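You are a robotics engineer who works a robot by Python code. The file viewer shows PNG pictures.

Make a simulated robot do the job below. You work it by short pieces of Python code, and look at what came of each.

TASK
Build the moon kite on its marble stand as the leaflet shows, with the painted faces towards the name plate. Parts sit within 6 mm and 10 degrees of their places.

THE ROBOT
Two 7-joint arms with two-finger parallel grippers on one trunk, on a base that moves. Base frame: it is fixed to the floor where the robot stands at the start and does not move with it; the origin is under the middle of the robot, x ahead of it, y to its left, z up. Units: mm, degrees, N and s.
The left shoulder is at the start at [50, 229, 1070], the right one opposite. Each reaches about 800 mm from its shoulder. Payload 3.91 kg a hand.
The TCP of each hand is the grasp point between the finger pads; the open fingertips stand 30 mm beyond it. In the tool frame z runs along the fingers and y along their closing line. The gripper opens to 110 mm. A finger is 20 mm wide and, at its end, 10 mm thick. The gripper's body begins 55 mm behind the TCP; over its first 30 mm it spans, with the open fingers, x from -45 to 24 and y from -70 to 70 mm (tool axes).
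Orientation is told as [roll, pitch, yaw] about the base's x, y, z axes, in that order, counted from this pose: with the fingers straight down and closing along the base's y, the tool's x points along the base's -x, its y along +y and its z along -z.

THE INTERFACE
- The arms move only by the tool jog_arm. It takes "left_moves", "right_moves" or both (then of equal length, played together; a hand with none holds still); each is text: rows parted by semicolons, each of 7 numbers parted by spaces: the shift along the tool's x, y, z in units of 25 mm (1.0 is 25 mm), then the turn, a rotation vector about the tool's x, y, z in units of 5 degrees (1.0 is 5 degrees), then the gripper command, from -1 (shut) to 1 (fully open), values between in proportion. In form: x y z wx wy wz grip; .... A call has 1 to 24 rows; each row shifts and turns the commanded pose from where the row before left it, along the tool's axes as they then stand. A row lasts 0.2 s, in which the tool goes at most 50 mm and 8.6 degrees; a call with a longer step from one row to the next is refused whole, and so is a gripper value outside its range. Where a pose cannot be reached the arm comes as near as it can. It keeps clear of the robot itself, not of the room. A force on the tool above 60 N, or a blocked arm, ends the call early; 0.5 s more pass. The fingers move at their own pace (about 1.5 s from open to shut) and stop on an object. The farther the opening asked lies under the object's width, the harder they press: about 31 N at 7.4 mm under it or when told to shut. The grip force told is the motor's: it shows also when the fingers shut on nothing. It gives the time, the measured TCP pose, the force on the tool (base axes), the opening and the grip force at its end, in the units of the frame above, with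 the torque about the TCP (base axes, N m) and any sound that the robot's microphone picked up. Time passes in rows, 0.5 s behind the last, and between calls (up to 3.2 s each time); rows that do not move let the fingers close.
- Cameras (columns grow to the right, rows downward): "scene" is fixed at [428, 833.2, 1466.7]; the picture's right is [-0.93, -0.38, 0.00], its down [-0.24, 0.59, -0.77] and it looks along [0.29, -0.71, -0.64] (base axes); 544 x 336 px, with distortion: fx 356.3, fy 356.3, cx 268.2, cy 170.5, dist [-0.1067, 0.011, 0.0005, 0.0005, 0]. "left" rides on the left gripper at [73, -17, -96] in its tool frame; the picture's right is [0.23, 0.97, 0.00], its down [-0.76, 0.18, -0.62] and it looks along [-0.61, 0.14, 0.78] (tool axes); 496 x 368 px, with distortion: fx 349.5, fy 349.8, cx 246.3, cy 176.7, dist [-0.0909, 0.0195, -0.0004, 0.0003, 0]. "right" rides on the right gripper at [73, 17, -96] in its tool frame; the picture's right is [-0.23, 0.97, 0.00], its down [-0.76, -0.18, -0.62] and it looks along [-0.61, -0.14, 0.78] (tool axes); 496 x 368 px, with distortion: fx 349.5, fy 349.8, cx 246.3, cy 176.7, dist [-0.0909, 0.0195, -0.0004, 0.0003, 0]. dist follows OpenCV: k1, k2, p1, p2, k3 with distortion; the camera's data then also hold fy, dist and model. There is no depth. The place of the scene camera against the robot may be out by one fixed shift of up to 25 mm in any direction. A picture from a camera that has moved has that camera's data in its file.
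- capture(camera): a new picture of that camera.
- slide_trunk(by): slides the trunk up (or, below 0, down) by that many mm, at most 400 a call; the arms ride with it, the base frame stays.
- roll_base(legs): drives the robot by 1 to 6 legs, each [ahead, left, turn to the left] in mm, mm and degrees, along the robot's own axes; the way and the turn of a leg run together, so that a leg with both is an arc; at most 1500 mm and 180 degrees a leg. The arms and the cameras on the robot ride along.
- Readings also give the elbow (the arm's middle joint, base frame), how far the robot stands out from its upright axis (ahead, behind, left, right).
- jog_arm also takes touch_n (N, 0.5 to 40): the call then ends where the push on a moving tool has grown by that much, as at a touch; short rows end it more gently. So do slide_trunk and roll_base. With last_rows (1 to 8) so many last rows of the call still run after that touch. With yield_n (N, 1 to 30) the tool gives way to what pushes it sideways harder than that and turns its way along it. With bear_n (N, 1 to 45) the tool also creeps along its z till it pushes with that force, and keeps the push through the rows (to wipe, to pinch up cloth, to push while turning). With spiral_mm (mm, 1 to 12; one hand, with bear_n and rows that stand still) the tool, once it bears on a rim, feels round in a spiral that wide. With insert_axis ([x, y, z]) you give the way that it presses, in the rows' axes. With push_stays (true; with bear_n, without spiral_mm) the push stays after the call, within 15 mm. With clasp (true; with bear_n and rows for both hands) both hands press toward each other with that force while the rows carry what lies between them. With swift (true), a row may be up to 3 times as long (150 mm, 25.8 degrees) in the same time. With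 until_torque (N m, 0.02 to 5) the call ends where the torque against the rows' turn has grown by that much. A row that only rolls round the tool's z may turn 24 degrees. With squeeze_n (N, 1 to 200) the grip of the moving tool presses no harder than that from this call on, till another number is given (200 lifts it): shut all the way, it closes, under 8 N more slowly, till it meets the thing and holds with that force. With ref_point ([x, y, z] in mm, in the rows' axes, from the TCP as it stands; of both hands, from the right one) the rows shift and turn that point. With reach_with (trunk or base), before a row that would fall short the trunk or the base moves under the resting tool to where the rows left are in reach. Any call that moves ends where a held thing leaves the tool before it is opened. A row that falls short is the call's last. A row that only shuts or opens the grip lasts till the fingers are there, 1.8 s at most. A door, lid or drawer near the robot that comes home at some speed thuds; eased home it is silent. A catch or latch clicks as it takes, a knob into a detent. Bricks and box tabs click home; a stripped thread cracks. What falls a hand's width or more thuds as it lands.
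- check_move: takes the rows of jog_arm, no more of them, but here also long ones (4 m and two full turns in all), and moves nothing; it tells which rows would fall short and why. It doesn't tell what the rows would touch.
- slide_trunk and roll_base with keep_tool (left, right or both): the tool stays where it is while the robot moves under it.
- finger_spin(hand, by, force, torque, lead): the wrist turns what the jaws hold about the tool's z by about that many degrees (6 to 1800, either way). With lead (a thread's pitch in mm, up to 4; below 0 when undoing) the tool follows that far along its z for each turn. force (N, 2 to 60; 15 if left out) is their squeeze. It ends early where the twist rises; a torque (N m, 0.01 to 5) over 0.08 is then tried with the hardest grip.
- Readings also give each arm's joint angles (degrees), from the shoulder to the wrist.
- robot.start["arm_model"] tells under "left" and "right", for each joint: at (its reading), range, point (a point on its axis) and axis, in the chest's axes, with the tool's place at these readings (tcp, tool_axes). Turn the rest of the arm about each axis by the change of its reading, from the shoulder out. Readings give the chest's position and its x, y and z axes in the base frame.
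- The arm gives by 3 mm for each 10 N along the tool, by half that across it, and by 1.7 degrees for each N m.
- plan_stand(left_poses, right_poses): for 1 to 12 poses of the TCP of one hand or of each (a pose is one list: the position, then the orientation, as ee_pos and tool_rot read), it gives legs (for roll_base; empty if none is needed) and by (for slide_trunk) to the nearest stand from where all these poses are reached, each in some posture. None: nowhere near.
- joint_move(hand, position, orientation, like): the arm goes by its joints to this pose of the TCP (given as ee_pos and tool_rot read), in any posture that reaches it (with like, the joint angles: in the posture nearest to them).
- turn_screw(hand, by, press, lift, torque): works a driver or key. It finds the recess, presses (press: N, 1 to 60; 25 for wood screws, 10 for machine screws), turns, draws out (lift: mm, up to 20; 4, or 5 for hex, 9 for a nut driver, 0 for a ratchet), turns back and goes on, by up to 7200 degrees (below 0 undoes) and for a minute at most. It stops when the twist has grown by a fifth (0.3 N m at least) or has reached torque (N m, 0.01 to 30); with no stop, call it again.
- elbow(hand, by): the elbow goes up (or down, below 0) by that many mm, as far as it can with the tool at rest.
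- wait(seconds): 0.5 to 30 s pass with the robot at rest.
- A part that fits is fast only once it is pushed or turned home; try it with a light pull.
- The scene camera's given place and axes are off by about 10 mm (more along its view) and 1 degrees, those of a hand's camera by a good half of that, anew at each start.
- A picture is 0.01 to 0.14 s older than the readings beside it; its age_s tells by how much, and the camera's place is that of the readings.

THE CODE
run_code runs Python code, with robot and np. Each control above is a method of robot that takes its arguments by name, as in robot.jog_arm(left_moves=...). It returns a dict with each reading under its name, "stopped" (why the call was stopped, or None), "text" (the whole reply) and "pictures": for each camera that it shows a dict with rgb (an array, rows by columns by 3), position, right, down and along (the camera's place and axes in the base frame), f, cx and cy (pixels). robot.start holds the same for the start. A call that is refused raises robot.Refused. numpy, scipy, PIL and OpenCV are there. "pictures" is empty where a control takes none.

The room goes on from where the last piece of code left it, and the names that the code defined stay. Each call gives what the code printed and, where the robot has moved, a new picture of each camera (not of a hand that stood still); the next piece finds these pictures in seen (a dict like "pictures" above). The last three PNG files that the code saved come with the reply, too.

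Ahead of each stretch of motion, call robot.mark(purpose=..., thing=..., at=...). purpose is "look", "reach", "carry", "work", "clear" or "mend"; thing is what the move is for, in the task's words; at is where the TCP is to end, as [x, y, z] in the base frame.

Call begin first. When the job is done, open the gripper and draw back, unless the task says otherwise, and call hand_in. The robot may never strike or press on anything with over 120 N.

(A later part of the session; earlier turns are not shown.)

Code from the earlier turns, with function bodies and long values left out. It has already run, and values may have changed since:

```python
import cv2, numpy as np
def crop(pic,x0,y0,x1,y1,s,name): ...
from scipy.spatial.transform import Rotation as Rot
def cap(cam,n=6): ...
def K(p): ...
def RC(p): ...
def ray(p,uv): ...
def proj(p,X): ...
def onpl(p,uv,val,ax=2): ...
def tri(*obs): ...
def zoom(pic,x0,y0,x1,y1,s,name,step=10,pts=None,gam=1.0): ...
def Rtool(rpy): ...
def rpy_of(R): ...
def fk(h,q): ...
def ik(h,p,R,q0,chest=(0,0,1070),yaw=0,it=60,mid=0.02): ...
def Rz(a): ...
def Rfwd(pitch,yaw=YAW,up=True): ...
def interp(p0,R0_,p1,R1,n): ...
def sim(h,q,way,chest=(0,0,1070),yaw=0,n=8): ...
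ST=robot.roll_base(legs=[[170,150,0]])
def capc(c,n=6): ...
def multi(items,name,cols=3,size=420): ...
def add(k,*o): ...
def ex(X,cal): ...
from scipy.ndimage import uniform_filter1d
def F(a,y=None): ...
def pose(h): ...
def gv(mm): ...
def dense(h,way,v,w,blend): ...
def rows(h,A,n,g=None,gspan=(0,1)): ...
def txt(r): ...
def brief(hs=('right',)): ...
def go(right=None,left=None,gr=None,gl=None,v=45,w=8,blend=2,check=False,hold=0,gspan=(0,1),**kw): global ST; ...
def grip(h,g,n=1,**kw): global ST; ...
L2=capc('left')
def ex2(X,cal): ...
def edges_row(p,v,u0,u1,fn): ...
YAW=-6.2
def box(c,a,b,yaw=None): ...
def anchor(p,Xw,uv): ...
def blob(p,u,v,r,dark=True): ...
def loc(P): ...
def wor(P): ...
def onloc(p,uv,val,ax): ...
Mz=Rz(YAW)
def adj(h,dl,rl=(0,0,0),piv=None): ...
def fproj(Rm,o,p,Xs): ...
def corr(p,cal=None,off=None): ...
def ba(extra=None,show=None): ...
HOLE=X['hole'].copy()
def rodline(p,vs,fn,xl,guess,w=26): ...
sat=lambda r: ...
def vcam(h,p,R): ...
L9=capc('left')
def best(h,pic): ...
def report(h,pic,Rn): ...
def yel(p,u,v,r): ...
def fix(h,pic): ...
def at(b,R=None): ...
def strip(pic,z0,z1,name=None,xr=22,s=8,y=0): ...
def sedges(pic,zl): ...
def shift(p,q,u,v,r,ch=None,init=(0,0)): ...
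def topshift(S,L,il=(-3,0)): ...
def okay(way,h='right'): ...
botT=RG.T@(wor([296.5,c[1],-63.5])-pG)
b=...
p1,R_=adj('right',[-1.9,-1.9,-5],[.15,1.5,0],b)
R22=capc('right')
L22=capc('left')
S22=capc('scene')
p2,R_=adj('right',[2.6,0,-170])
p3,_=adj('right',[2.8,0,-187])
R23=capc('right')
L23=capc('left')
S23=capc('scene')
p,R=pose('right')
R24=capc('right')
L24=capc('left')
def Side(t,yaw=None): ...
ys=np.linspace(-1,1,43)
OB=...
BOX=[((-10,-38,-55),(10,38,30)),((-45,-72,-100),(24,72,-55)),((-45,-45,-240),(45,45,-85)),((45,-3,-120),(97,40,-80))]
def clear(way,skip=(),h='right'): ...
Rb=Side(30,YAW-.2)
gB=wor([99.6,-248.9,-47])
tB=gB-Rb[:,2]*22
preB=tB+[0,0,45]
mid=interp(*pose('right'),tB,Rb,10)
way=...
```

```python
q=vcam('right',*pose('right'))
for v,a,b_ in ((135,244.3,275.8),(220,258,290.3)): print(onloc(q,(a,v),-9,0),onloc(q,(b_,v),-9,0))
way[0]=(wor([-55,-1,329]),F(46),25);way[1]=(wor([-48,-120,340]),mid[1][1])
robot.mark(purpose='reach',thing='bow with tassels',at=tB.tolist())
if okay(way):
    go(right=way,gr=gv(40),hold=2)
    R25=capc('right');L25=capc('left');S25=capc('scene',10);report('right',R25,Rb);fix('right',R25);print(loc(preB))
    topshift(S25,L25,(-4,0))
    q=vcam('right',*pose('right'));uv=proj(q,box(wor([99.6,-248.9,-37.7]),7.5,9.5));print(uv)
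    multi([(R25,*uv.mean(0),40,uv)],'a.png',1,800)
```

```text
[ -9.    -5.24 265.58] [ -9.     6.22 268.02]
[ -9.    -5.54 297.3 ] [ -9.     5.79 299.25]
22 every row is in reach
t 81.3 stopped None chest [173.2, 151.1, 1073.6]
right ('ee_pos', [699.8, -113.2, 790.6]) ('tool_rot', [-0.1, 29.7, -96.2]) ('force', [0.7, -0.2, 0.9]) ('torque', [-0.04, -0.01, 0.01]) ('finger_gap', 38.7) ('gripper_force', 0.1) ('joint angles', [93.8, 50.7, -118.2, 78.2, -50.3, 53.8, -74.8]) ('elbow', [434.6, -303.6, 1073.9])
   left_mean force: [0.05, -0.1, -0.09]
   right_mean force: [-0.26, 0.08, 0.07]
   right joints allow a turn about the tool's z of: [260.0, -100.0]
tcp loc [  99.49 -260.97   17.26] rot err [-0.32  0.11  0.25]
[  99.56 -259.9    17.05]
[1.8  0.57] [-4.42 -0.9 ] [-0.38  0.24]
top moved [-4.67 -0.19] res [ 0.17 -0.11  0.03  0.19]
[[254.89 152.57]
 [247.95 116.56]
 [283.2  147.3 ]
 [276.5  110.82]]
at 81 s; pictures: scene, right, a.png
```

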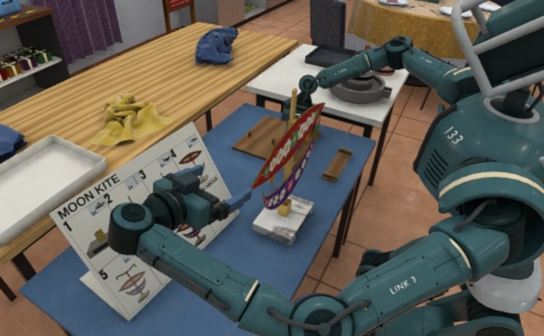

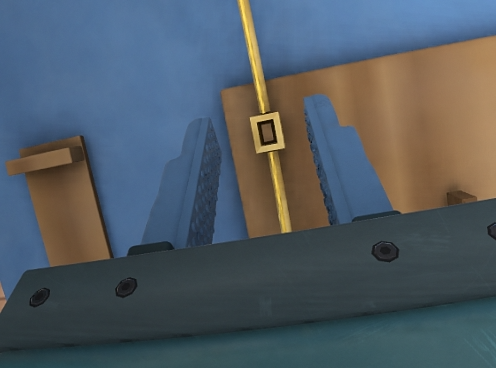

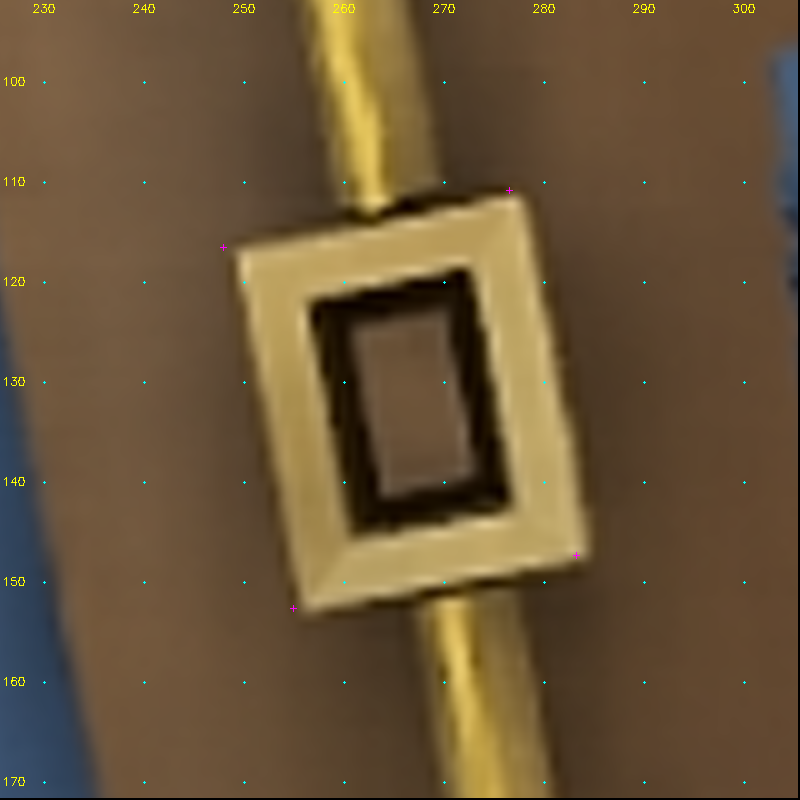

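```python
cB=onloc(q,(266.9,131.9),-37.7,2);print(cB)
tB=wor([cB[0],cB[1],-47])-Rb[:,2]*22
go(right=[(tB+[0,0,8],Rb,12),(tB,Rb,4)],blend=1,hold=1)
R26=capc('right');report('right',R26,Rb);fix('right',R26);print(loc(tB))
q=vcam('right',*pose('right'));uv=proj(q,box(wor(cB),7.5,9.5))
if np.linalg.norm(pose('right')[0]-tB)<2.5:
    grip('right',-1);R27=capc('right');report('right',R27,Rb);fix('right',R27)
    uv2=proj(vcam('right',*pose('right')),box(wor(cB),7.5,9.5))
    multi([(R26,*uv.mean(0),45,uv),(R27,*uv.mean(0),45,uv2)],'a.png',2,640)
else: multi([(R26,*uv.mean(0),60,uv)],'a.png',1,640)
```

```text
[ 100.27 -249.02  -37.7 ]
t 83.0 stopped None chest [173.2, 151.1, 1073.6]
right ('ee_pos', [700.2, -111.7, 747.4]) ('tool_rot', [-0.4, 30.2, -96.9]) ('force', [0.2, -0.5, 0.0]) ('torque', [-0.02, 0.0, -0.03]) ('finger_gap', 38.7) ('gripper_force', 0.0) ('joint angles', [87.1, 48.5, -116.9, 73.9, -49.2, 50.6, -78.5]) ('elbow', [439.9, -294.9, 1053.9])
   right joints allow a turn about the tool's z of: [260.0, -100.0]
tcp loc [  99.92 -259.2   -26.44] rot err [ 0.2   0.31 -0.3 ]
[ 100.23 -260.02  -27.95]
t 83.8 stopped None chest [173.2, 151.1, 1073.6]
right ('ee_pos', [700.0, -111.7, 747.3]) ('tool_rot', [0.1, 30.4, -96.6]) ('force', [-0.5, -0.2, 0.0]) ('torque', [0.03, -0.01, 0.04]) ('finger_gap', 14.1) ('gripper_force', 31.2) ('joint angles', [87.0, 48.8, -116.8, 74.3, -49.3, 50.1, -78.7]) ('elbow', [439.5, -295.2, 1050.8])
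   left_mean force: [0.2, -0.11, 0.09]
   right_mean force: [-0.16, 0.08, 0.04]
   right joints allow a turn about the tool's z of: [260.0, -100.0]
tcp loc [  99.48 -259.55  -26.61] rot err [ 0.39 -0.08 -0.28]
at 84 s; pictures: scene, right, a.png
```

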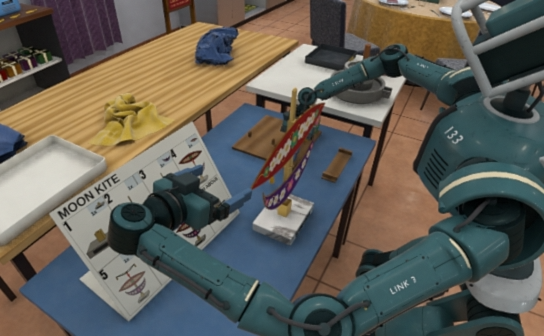

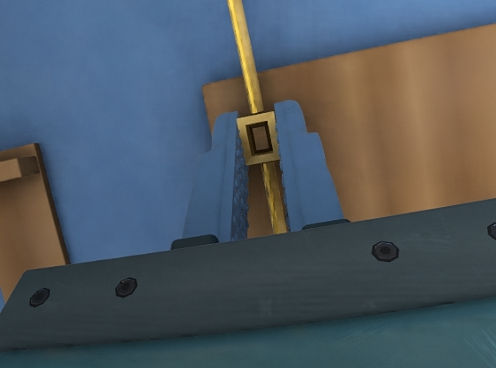

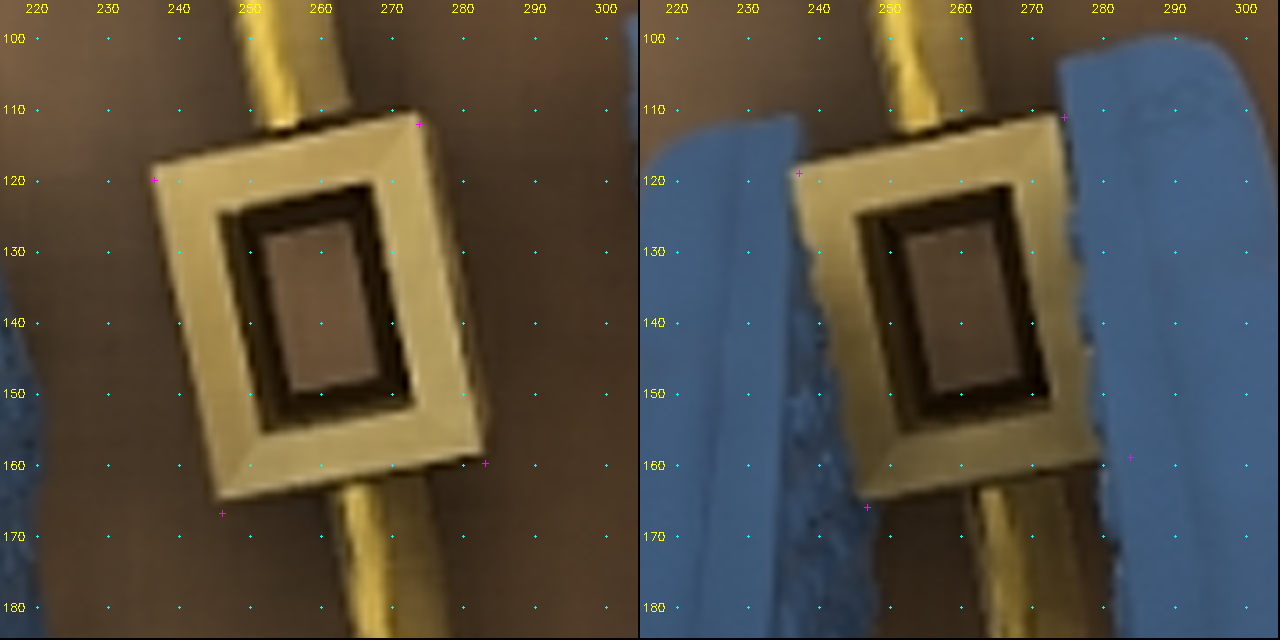

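```python
pG,RG=pose('right');q=vcam('right',pG,RG);cB=onloc(q,(259,138.3),-37.7,2);print(cB)
botT=RG.T@(wor([cB[0],cB[1],-63.5])-pG);topT=RG.T@(wor(cB)-pG);print(botT,topT)
Rp=Rot.from_rotvec(Mz@np.radians([0,-.7,0])).as_matrix()@Rz(.3)@RG
robot.mark(purpose='carry',thing='bow onto the spine',at=at([-4,0,263],Rp).tolist())
way=[(pG+[0,0,28],RG,12),(pG+[0,0,90],RG),(at([75,-130,345],Rp),Rp),(at([20,-30,376],Rp),Rp),(at([-5.6,0,370],Rp),Rp,25),(at([-5.6,0,355],Rp),Rp,10)]
clear(way,('bow',))
if okay(way):
    go(right=way,hold=2)
    R28=capc('right');L28=capc('left');S28=capc('scene',10);report('right',R28,Rp);fix('right',R28)
    p,R=pose('right');b=p+R@botT;print(loc(b));q=vcam('right',p,R)
    strip(L28,310,400,'a.png');sedges(L28,[320,333,362])
    multi([(R28,260,138,35,proj(q,box(b-[0,0,10],2,4))),(S28,292,80,25)],'b.png',2,640)
```

```text
[  99.76 -248.7   -37.7 ]
[-9.3   0.13 37.31] [ 3.75  0.16 15.05]
rod per box [ 17. 101. 131. 139.] along [239, 239, 239, 239, 238, 232, 219, 204, 188, 173, 161, 145, 126, 98, 65, 48, 37, 27, 20, 17]
wing per box [ 59.  39.  69. 106.] along [136, 134, 131, 124, 111, 91, 62, 39, 52, 61, 62, 78, 101, 112, 114, 117, 116, 109, 102, 99]
cres per box [ 72.  99. 121. 124.] along [138, 137, 135, 132, 126, 118, 101, 85, 72, 83, 107, 142, 177, 203, 223, 243, 255, 255, 250, 248]
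fin per box [134.  94.  87. 180.] along [87, 89, 93, 101, 117, 143, 176, 212, 251, 292, 333, 376, 417, 454, 488, 515, 531, 534, 530, 528]
20 every row is in reach
t 88.4 stopped None chest [173.2, 151.1, 1072.9]
right ('ee_pos', [621.9, 147.8, 1164.1]) ('tool_rot', [0.9, 30.1, -95.9]) ('force', [0.5, 0.2, -1.0]) ('torque', [-0.02, 0.02, -0.01]) ('finger_gap', 14.1) ('gripper_force', 30.6) ('joint angles', [134.2, 23.8, -105.8, 83.1, -37.6, 71.6, -28.3]) ('elbow', [433.6, -183.9, 1272.3])
   left_mean force: [-0.19, -0.34, -0.14]
   right_mean force: [-0.19, 0.12, -0.06]
   right joints allow a turn about the tool's z of: [230.0, -160.0]
tcp loc [ -6.73  -9.8  389.58] rot err [-0.35 -0.02  0.01]
[ -6.06   0.82 352.63]
320 front -0.10 rear 5.80
333 front -9.90 rear 4.72
362 front 1.44 rear 11.63
at 88 s; pictures: scene, right, a.png, b.png
```

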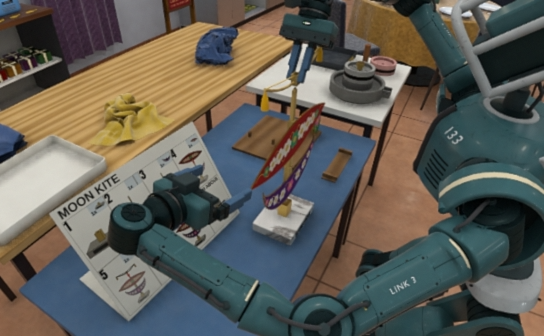

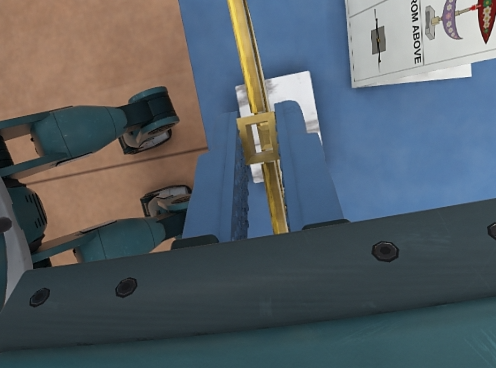

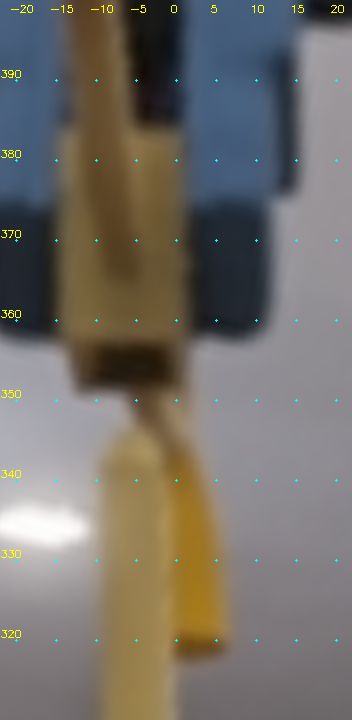

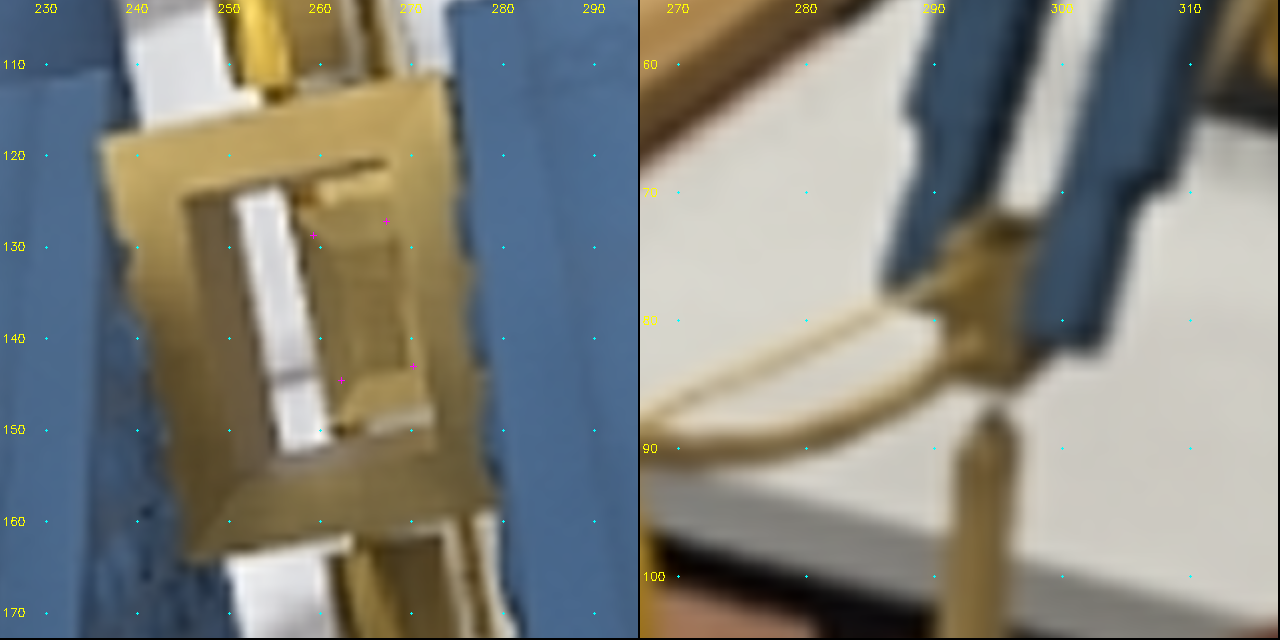

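```python
p1,R_=adj('right',[.7,-.4,-3]);p2,_=adj('right',[.8,-.4,-14]);p3,_=adj('right',[1.8,-.4,-82]);p4,_=adj('right',[1.9,-.4,-94])
go(right=[(p1,R_,2.5),(p2,R_,2.5),(p3,R_,8),(p4,R_,2.2)],blend=1,touch_n=2.5)
R29=capc('right');L29=capc('left');S29=capc('scene');report('right',R29,R_);fix('right',R29)
p,R=pose('right');print(loc(p+R@botT))
multi([(L29,222,110,65),(S29,290,120,50)],'a.png',2,600)
```

```text
t 94.2 stopped stopped in row 21 (right hand): the force on the tool changed by as much as was asked; the commanded pose now lies on the row's line, as far along as the tool got chest [173.2, 151.1, 1073.0]
right ('ee_pos', [624.0, 147.9, 1072.2]) ('tool_rot', [0.9, 30.1, -95.9]) ('force', [0.1, 0.1, 0.2]) ('torque', [0.03, 0.0, -0.02]) ('finger_gap', 14.1) ('gripper_force', 30.8) ('joint angles', [128.5, 26.8, -110.6, 94.6, -43.8, 59.0, -27.1]) ('elbow', [451.2, -202.6, 1241.7])
   right joints allow a turn about the tool's z of: [230.0, -160.0]
   stopped in row 21 (right hand): the force on the tool changed by as much as was asked; the commanded pose now lies on the row's line, as far along as the tool got
tcp loc [ -3.98  -9.79 298.91] rot err [0.08 0.02 0.01]
[ -3.32   0.88 261.98]
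at 94 s; pictures: scene, right, a.png
```

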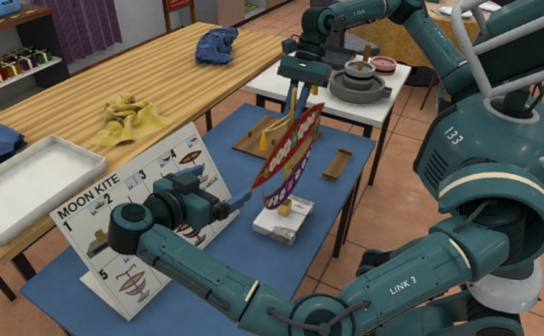

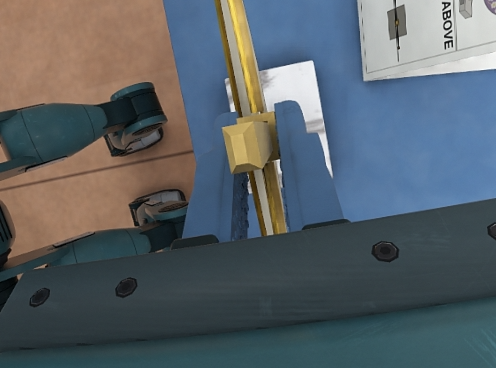

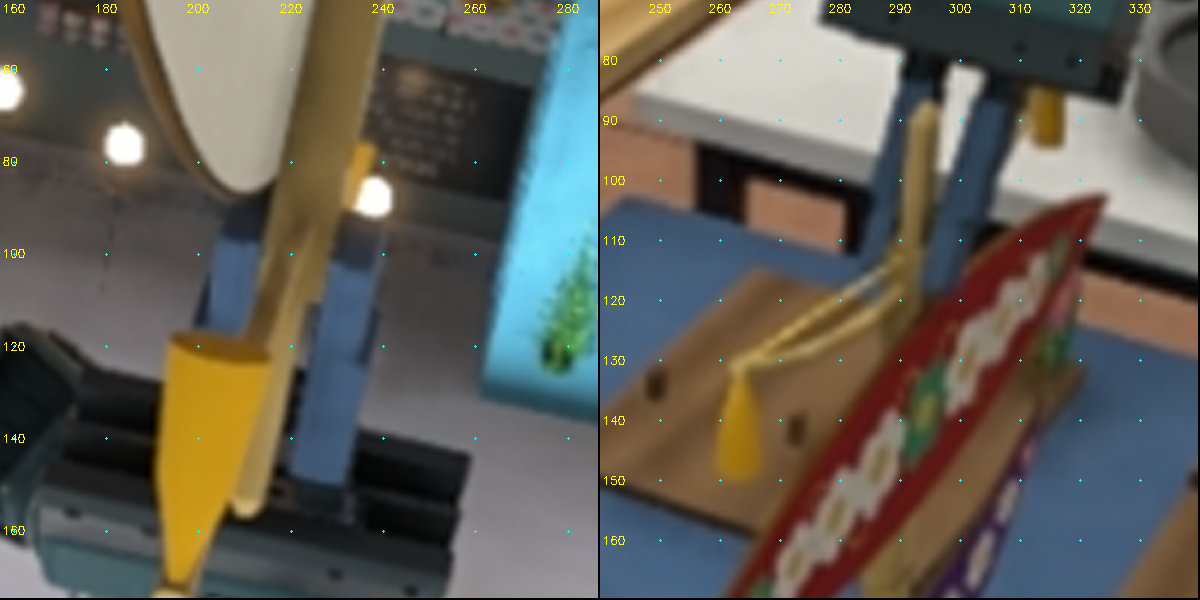

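```python
robot.mark(purpose='clear',thing='bow',at=pose('right')[0].tolist())
grip('right',gv(42))
R30=capc('right');fix('right',R30);p,R=pose('right');q30=vcam('right',p,R)
print('fin sleeve top',onloc(corr(L2),(294.5,230.5),-460,1))
Rf=Side(30,YAW-.2);gF=wor([98.5,-460,-12]);tF=gF-Rf[:,2]*14;preF=tF-Rf[:,2]*50+[0,0,45]
way=[(p-R[:,2]*62,R,22),(wor([95,-150,355]),Rf),(wor([100,-430,230]),Rf),(preF+[0,0,30],Rf),(preF,Rf,25)]
OB['bow']=[(-4,140*y,284+28*abs(y)) for y in ys if abs(y)>.2]
clear(way)
robot.mark(purpose='reach',thing='green leaf finial',at=tF.tolist())
if okay(way+[(tF,Rf)]):
    go(right=way,hold=2)
    R31=capc('right');L31=capc('left');S31=capc('scene',10);report('right',R31,Rf);fix('right',R31);print(loc(preF))
    q=vcam('right',*pose('right'));uv=proj(q,box(wor([99.7,-460,10]),7.5,9.5)+[wor([90,-460,54])]);print(uv)
    multi([(R31,*uv.mean(0),60,uv),(R30,245,148,45)],'a.png',2,640)
```

```text
t 94.9 stopped None chest [173.2, 151.1, 1073.0]
right ('ee_pos', [624.0, 147.9, 1072.1]) ('tool_rot', [0.9, 30.1, -95.9]) ('force', [-0.6, 0.7, 0.9]) ('torque', [-0.01, -0.03, 0.01]) ('finger_gap', 42.2) ('gripper_force', 0.1) ('joint angles', [128.5, 26.8, -110.6, 94.7, -43.8, 59.0, -27.1]) ('elbow', [451.2, -202.6, 1241.7])
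   left_mean force: [0.17, 0.1, -0.1]
   right_mean force: [-0.1, -0.03, 0.09]
   right joints allow a turn about the tool's z of: [230.0, -160.0]
fin sleeve top [ 101.96 -460.     -0.22]
rod per box [ 0. 21. 50. 47.] along [0, 0, 0, 8, 26, 55, 92, 133, 172, 211, 251, 287, 323, 360, 394, 420, 441, 455, 459, 459]
wing per box [  7.  68.  96. 129.] along [7, 11, 25, 44, 58, 66, 80, 98, 105, 104, 106, 116, 140, 173, 206, 234, 252, 259, 262, 262]
cres per box [160. 179. 197. 269.] along [163, 167, 178, 190, 190, 179, 171, 169, 164, 161, 166, 181, 205, 235, 263, 285, 308, 319, 319, 318]
fin per box [ 16. 101. 131. 131.] along [470, 471, 472, 476, 470, 452, 430, 406, 374, 337, 296, 255, 217, 181, 146, 107, 67, 39, 22, 16]
bow per box [ 14.  24.  47. 102.] along [14, 14, 14, 17, 25, 23, 32, 52, 65, 89, 124, 164, 205, 235, 263, 286, 309, 329, 338, 341]
22 every row is in reach
t 99.6 stopped None chest [171.8, 152.1, 1071.1]
right ('ee_pos', [672.4, -341.0, 861.1]) ('tool_rot', [0.0, 30.0, -96.2]) ('force', [-0.6, -0.5, -0.8]) ('torque', [-0.02, -0.01, -0.01]) ('finger_gap', 42.2) ('gripper_force', 0.1) ('joint angles', [97.3, 62.2, -115.6, 49.7, -44.9, 83.8, -103.6]) ('elbow', [381.7, -343.8, 1080.4])
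   left_mean force: [-0.03, -0.26, 0.23]
   right_mean force: [0.08, -0.13, -0.01]
   right joints allow a turn about the tool's z of: [280.0, -70.0]
tcp loc [  96.97 -490.78   87.09] rot err [0.03 0.01 0.22]
[  98.39 -492.     88.43]
[[256.8  117.63]
 [250.55  84.94]
 [282.35 112.52]
 [276.25  79.48]
 [239.39  96.01]]
at 100 s; pictures: scene, right, a.png
```

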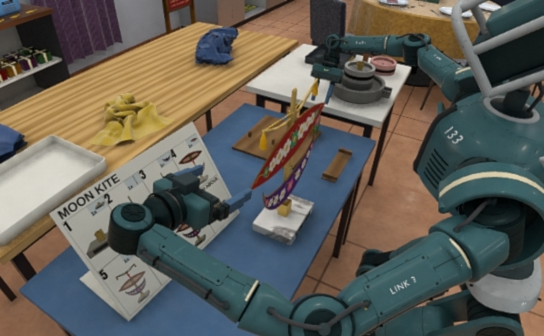

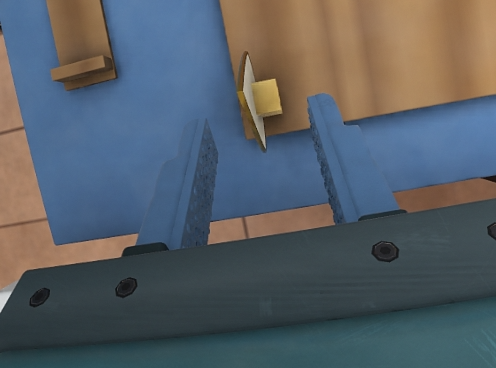

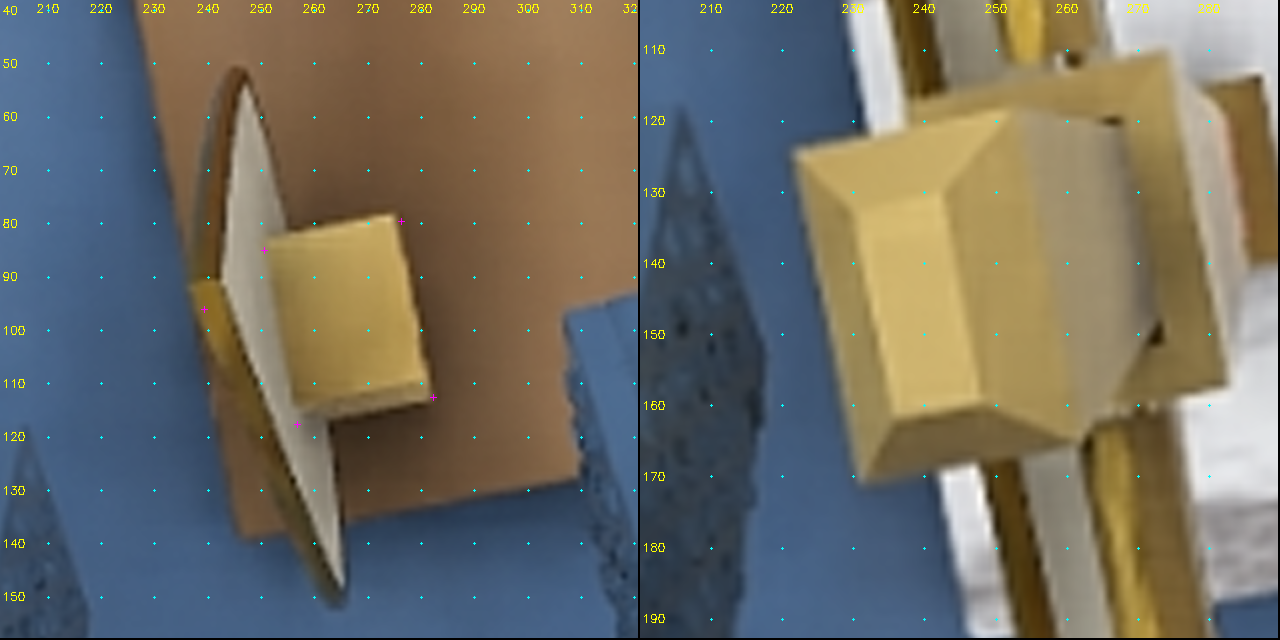

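```python
cs=np.array([onloc(q,u,0,2) for u in [(251,82.7),(275,78.2),(280.7,108),(256.5,113)]]);print(cs,cs.mean(0))
e=[onloc(q,u,-22,2) for u in [(245.5,50.5),(264.5,152)]];print(e,onloc(q,(239.7,91),54,2))
yf=-np.degrees(np.arctan2(e[0][0]-e[1][0],e[0][1]-e[1][1]));print(yf)
TOP=onloc(q30,(238.9,146.2),345,2);print('rod top',TOP)
cF=np.array([cs[1:3,0].mean()-7.5,cs[:,1].mean(),0]);Rf=Side(30,YAW+yf)
tF=wor([cF[0]-1.3,cF[1],-18])-Rf[:,2]*17
way=[(tF-Rf[:,2]*20+[0,0,25],Rf,18),(tF+[0,0,6],Rf,14),(tF,Rf,5)]
if okay(way) and abs(yf)<3:
    go(right=way,blend=1,hold=1)
    R32=capc('right');report('right',R32,Rf);fix('right',R32);print(loc(tF))
    uv=proj(vcam('right',*pose('right')),box(wor(cF),7.5,9.5))
    if np.linalg.norm(pose('right')[0]-tF)<3:
        grip('right',-1);R33=capc('right');report('right',R33,Rf);fix('right',R33)
        uv2=proj(vcam('right',*pose('right')),box(wor(cF),7.5,9.5))
        multi([(R32,*uv.mean(0),50,uv),(R33,*uv.mean(0),50,uv2)],'a.png',2,640)
    else: multi([(R32,*uv.mean(0),60,uv)],'a.png',1,640)
```

```text
[[  91.87 -447.96    0.  ]
 [ 106.49 -448.31    0.  ]
 [ 106.6  -466.3     0.  ]
 [  91.7  -466.37    0.  ]] [  99.17 -457.23    0.  ]
[array([  90.5 , -423.66,  -22.  ]), array([  90.26, -491.95,  -22.  ])] [  90.57 -457.83   54.  ]
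-0.1953833858706734
rod top [ -4.26   1.31 345.  ]
9 every row is in reach
t 101.7 stopped None chest [171.8, 152.1, 1070.7]
right ('ee_pos', [677.0, -317.6, 771.3]) ('tool_rot', [-0.1, 30.0, -96.8]) ('force', [0.4, -0.8, -0.5]) ('torque', [0.02, 0.04, -0.02]) ('finger_gap', 42.2) ('gripper_force', 0.0) ('joint angles', [86.2, 58.0, -117.4, 48.5, -38.7, 72.7, -107.8]) ('elbow', [401.4, -329.1, 1051.6])
   right joints allow a turn about the tool's z of: [280.0, -70.0]
tcp loc [  98.86 -466.23   -3.68] rot err [-0.02  0.1  -0.33]
[  97.72 -465.73   -3.28]
t 102.5 stopped None chest [171.7, 152.1, 1070.7]
right ('ee_pos', [675.0, -317.7, 770.1]) ('tool_rot', [-0.3, 30.2, -96.9]) ('force', [-2.6, 0.2, 0.7]) ('torque', [0.02, 0.08, 0.05]) ('finger_gap', 17.5) ('gripper_force', 31.3) ('joint angles', [86.2, 58.0, -117.4, 48.5, -38.7, 72.8, -107.7]) ('elbow', [401.4, -329.1, 1051.6])
   left_mean force: [0.13, -0.01, 0.04]
   right_mean force: [-1.11, 0.26, -0.13]
   right joints allow a turn about the tool's z of: [280.0, -70.0]
tcp loc [  97.91 -466.53   -3.78] rot err [ 0.15  0.25 -0.33]
at 103 s; pictures: scene, right, a.png
```

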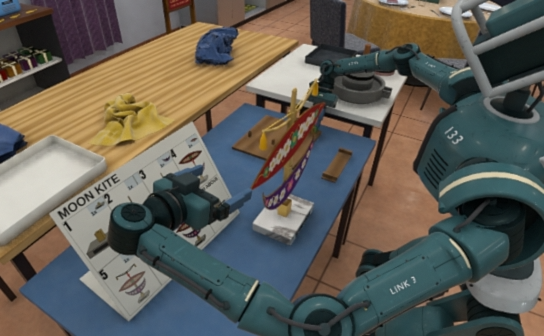

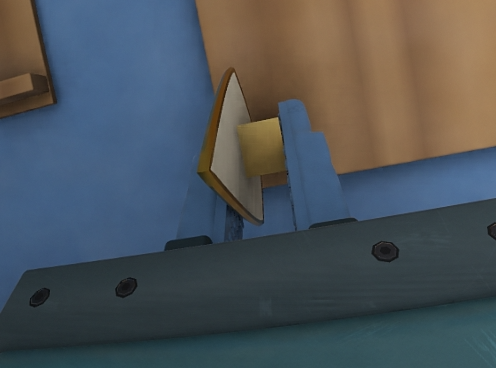

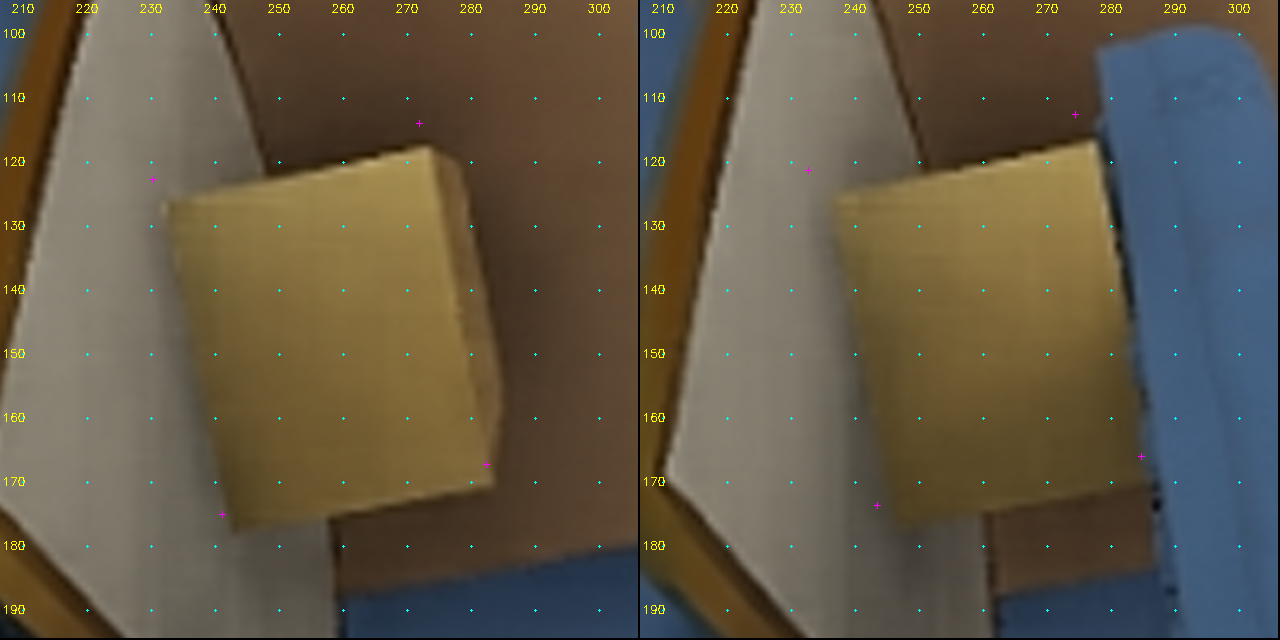

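```python
pG,RG=pose('right');q=vcam('right',pG,RG);cF=onloc(q,(262,147.5),0,2);print(cF)
botT=RG.T@(wor([cF[0],cF[1],-63.5])-pG);print(botT)
Rp=Rot.from_rotvec(Mz@np.radians([0,-.8,0])).as_matrix()@Rz(.45)@RG
robot.mark(purpose='carry',thing='green leaf finial onto the spine',at=at([-4,1,288],Rp).tolist())
way=[(pG+[0,0,28],RG,12),(pG+[0,0,80],RG),(at([100,-330,230],Rp),Rp),(at([75,-120,365],Rp),Rp),(at([18,-26,378],Rp),Rp),(at([-4.8,1,370],Rp),Rp,25),(at([-4.8,1,356],Rp),Rp,10)]
clear(way,('fin',))
if okay(way):
    go(right=way,hold=1)
    R34=capc('right');L34=capc('left');S34=capc('scene',10);report('right',R34,Rp);fix('right',R34)
    p,R=pose('right');b=p+R@botT;print(loc(b));q=vcam('right',p,R)
    strip(L34,310,430,'a.png');sedges(L34,[333,339,364,372])
    multi([(R34,260,140,70),(S34,294,80,25)],'b.png',2,640)
```

```text
[  99.94 -458.83    0.  ]
[-23.31   2.22  55.51]
rod per box [ 40. 120. 150. 163.] along [434, 434, 434, 434, 433, 422, 402, 379, 357, 335, 314, 286, 249, 211, 175, 143, 113, 86, 70, 58, 50, 43, 40]
wing per box [123. 183. 211. 204.] along [258, 257, 254, 249, 241, 228, 213, 200, 171, 149, 135, 125, 123, 126, 133, 142, 146, 144, 143, 140, 133, 125, 123]
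cres per box [188. 263. 285. 270.] along [295, 295, 293, 292, 290, 284, 271, 245, 224, 210, 202, 193, 188, 190, 200, 219, 237, 252, 267, 277, 277, 271, 269]
bow per box [ 73. 139. 162. 186.] along [358, 357, 352, 345, 330, 305, 275, 248, 226, 211, 191, 154, 117, 87, 74, 76, 90, 100, 110, 113, 109, 102, 100]
23 every row is in reach
t 107.6 stopped None chest [171.8, 152.1, 1070.7]
right ('ee_pos', [620.0, 150.2, 1189.3]) ('tool_rot', [0.7, 29.9, -96.0]) ('force', [0.3, 0.2, 0.3]) ('torque', [0.04, 0.01, -0.02]) ('finger_gap', 17.4) ('gripper_force', 31.1) ('joint angles', [135.6, 22.1, -104.4, 79.0, -36.2, 75.3, -28.2]) ('elbow', [433.4, -172.5, 1278.5])
   right joints allow a turn about the tool's z of: [230.0, -160.0]
tcp loc [ -8.79  -7.76 415.76] rot err [-0.2  -0.04 -0.11]
[ -5.93  -0.25 356.05]
333 front 3.75 rear -1.79
339 front 13.65 rear -1.73
364 front -21.22 rear -0.35
372 front -21.48 rear -0.46
at 108 s; pictures: scene, right, a.png, b.png
```

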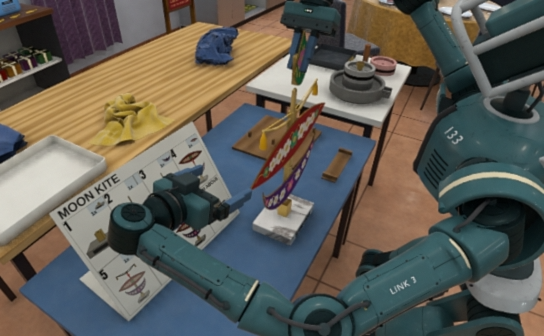

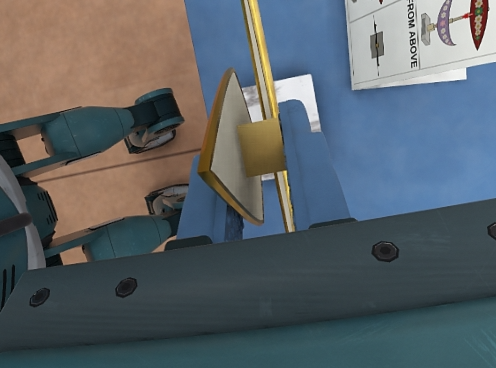

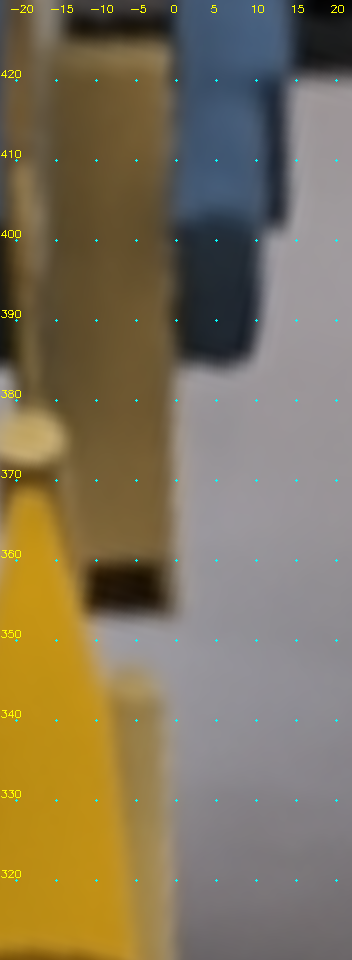

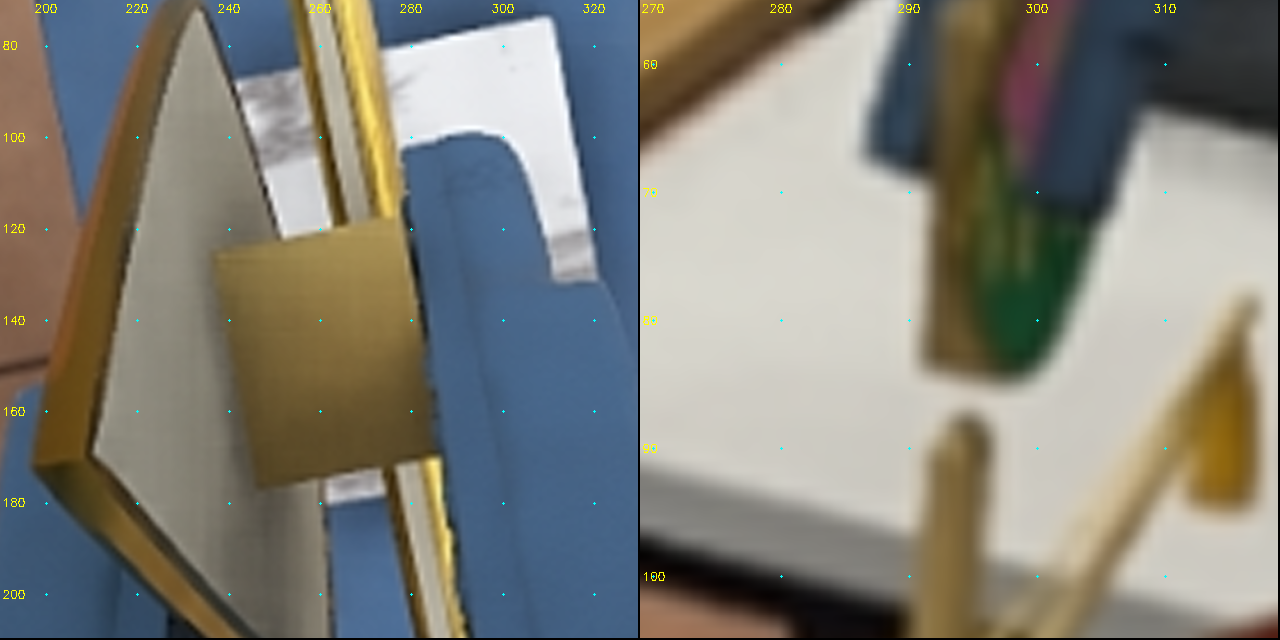

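```python
p1,R_=adj('right',[2.1,.9,-6]);p2,_=adj('right',[2.2,.9,-18]);p3,_=adj('right',[2.8,.9,-58]);p4,_=adj('right',[3,.9,-74])
go(right=[(p1,R_,3),(p2,R_,2.5),(p3,R_,7),(p4,R_,2.2)],blend=1,touch_n=3)
R35=capc('right');L35=capc('left');S35=capc('scene');report('right',R35,R_);fix('right',R35)
p,R=pose('right');print(loc(p+R@botT))
multi([(L35,222,120,55),(S35,293,100,35)],'a.png',2,600)
```

```text
t 112.6 stopped stopped in row 21 (right hand): the force on the tool changed by as much as was asked; the commanded pose now lies on the row's line, as far along as the tool got chest [171.8, 152.1, 1070.7]
right ('ee_pos', [621.4, 151.1, 1121.6]) ('tool_rot', [0.7, 29.9, -96.0]) ('force', [-0.4, 0.0, 0.7]) ('torque', [0.01, -0.02, -0.01]) ('finger_gap', 17.4) ('gripper_force', 30.9) ('joint angles', [131.6, 24.9, -107.6, 89.0, -40.4, 65.5, -27.1]) ('elbow', [442.1, -189.1, 1258.0])
   right joints allow a turn about the tool's z of: [230.0, -160.0]
   stopped in row 21 (right hand): the force on the tool changed by as much as was asked; the commanded pose now lies on the row's line, as far along as the tool got
tcp loc [ -6.54  -6.14 347.86] rot err [-0.01  0.    0.05]
[ -3.69   1.37 288.15]
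at 113 s; pictures: scene, right, a.png
```

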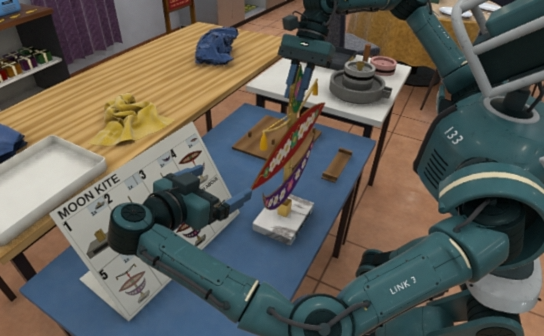

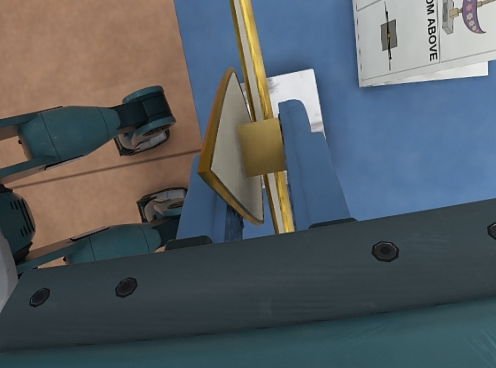

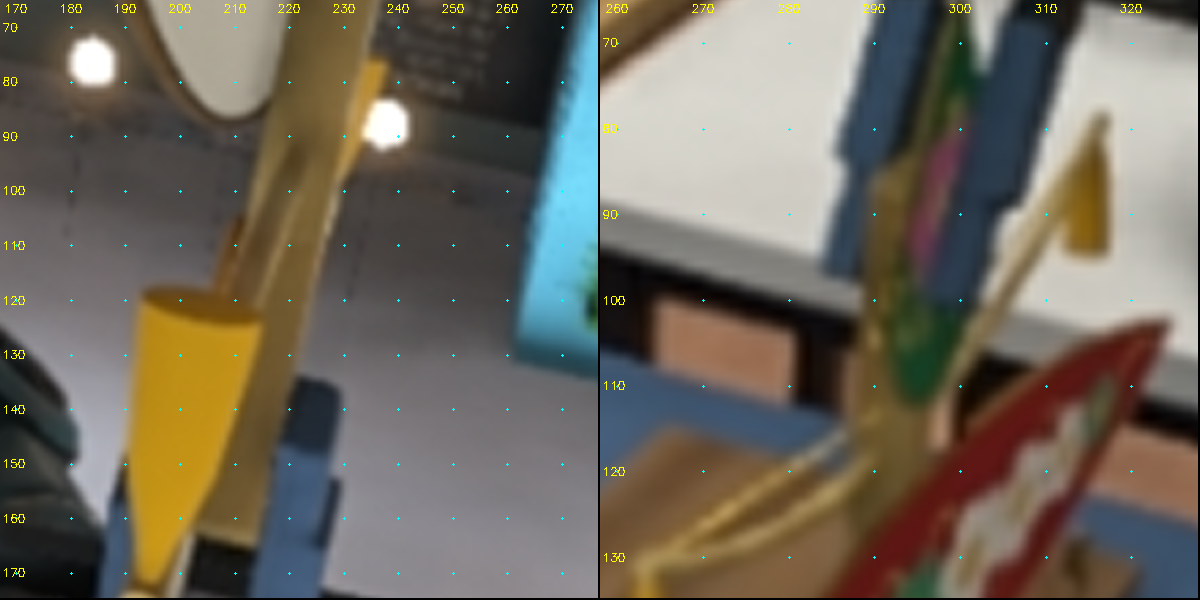

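```python
def rear(pic,zs=(200,230,300,315)):
    out=[]
    for z in zs:
        im,xs,_=strip(pic,z-3,z+3);a=im.astype(float).mean(0);s=(a[:,0]-a[:,2]);g=-np.diff(s);x=(xs[1:]+xs[:-1])/2;g[x<-2]=0
        i=np.argmax(uniform_filter1d(g,9));sl=slice(max(0,i-16),i+17);w=np.clip(g[sl],0,None);out.append(round(float((w*x[sl]).sum()/w.sum()-7.6),1))
    print('axis x at',zs,out)
rear(L35);print(shift(L9,L35,337,174,10))
robot.mark(purpose='work',thing='moon kite, set plumb in its stand',at=adj('right',[0,0,0],[0,.8,0],wor([0,0,-20]))[0].tolist())
p1,R_=adj('right',[0,-.5,.3],[0,1.4,0],wor([0,0,-20]))
go(right=[(p1,R_,1.8)],blend=1,touch_n=2,hold=1)
L36=capc('left');R36=capc('right');report('right',R36,R_);fix('right',R36);rear(L36);strip(L36,190,360,'a.png',s=5)
```

```text
axis x at (200, 230, 300, 315) [-3.5, -3.9, -5.4, -5.7]
[-0.37  0.23]
t 114.4 stopped None chest [171.8, 152.1, 1070.8]
right ('ee_pos', [631.0, 151.2, 1121.8]) ('tool_rot', [-0.6, 30.0, -96.7]) ('force', [-0.4, -0.2, 0.6]) ('torque', [0.03, 0.04, 0.0]) ('finger_gap', 17.4) ('gripper_force', 31.3) ('joint angles', [130.3, 24.3, -107.4, 86.1, -39.7, 67.2, -28.6]) ('elbow', [448.2, -185.9, 1253.0])
   right joints allow a turn about the tool's z of: [230.0, -160.0]
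tcp loc [  2.7   -6.3  347.51] rot err [ 0.04 -0.34 -0.02]
axis x at (200, 230, 300, 315) [1.5, 2.3, 2.8, -2.1]
at 114 s; pictures: scene, right, a.png
```

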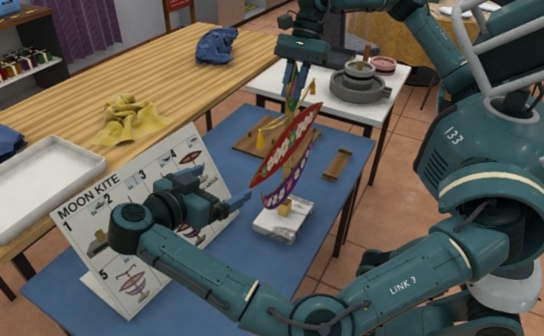

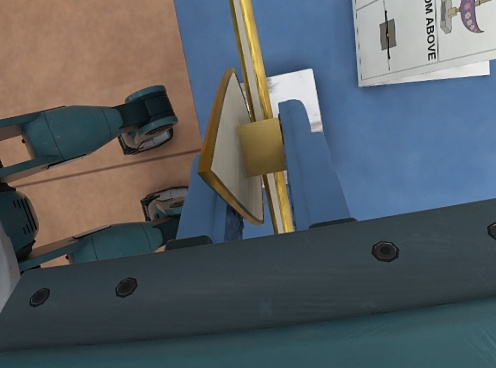

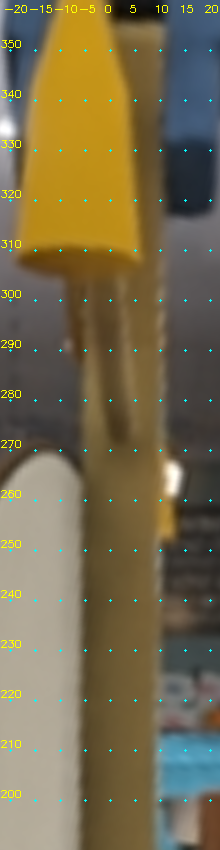

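```python
p1,R_=adj('right',[0,0,0],[0,-.5,0],wor([0,0,-20]))
go(right=[(p1,R_,1.5)],blend=1)
L37=capc('left');rear(L37,(200,230,300))
robot.mark(purpose='clear',thing='moon kite',at=wor([10,-190,450]).tolist())
grip('right',gv(60),2)
L38=capc('left');rear(L38,(200,230,300));strip(L38,190,420,'a.png',s=4)
R38=capc('right');fix('right',R38);print(onloc(vcam('right',*pose('right')),(262,147.5),351.5,2));multi([(R38,260,147,50)],'b.png',1,600)
```

```text
t 115.5 stopped None chest [171.8, 152.1, 1070.8]
right ('ee_pos', [629.5, 151.5, 1122.7]) ('tool_rot', [-0.6, 30.0, -96.7]) ('force', [0.9, 0.3, -0.4]) ('torque', [-0.03, 0.01, 0.0]) ('finger_gap', 17.4) ('gripper_force', 30.8) ('joint angles', [130.5, 24.4, -107.3, 86.7, -39.8, 67.0, -28.2]) ('elbow', [448.4, -187.1, 1255.6])
   right joints allow a turn about the tool's z of: [230.0, -160.0]
axis x at (200, 230, 300) [0.2, 0.4, 0.4]
t 116.6 stopped None chest [171.8, 152.1, 1070.8]
right ('ee_pos', [629.6, 151.4, 1122.6]) ('tool_rot', [-0.6, 30.0, -96.7]) ('force', [-0.7, -0.2, -0.2]) ('torque', [0.01, -0.02, -0.03]) ('finger_gap', 60.4) ('gripper_force', 0.0) ('joint angles', [130.5, 24.5, -107.3, 86.7, -39.8, 67.0, -28.2]) ('elbow', [448.4, -187.1, 1255.6])
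   left_mean force: [0.05, 0.15, 0.08]
   right_mean force: [0.08, -0.07, 0.1]
   right joints allow a turn about the tool's z of: [230.0, -160.0]
axis x at (200, 230, 300) [-1.5, -1.9, -2.1]
[  3.01   1.76 351.5 ]
at 117 s; pictures: scene, right, a.png, b.png
```

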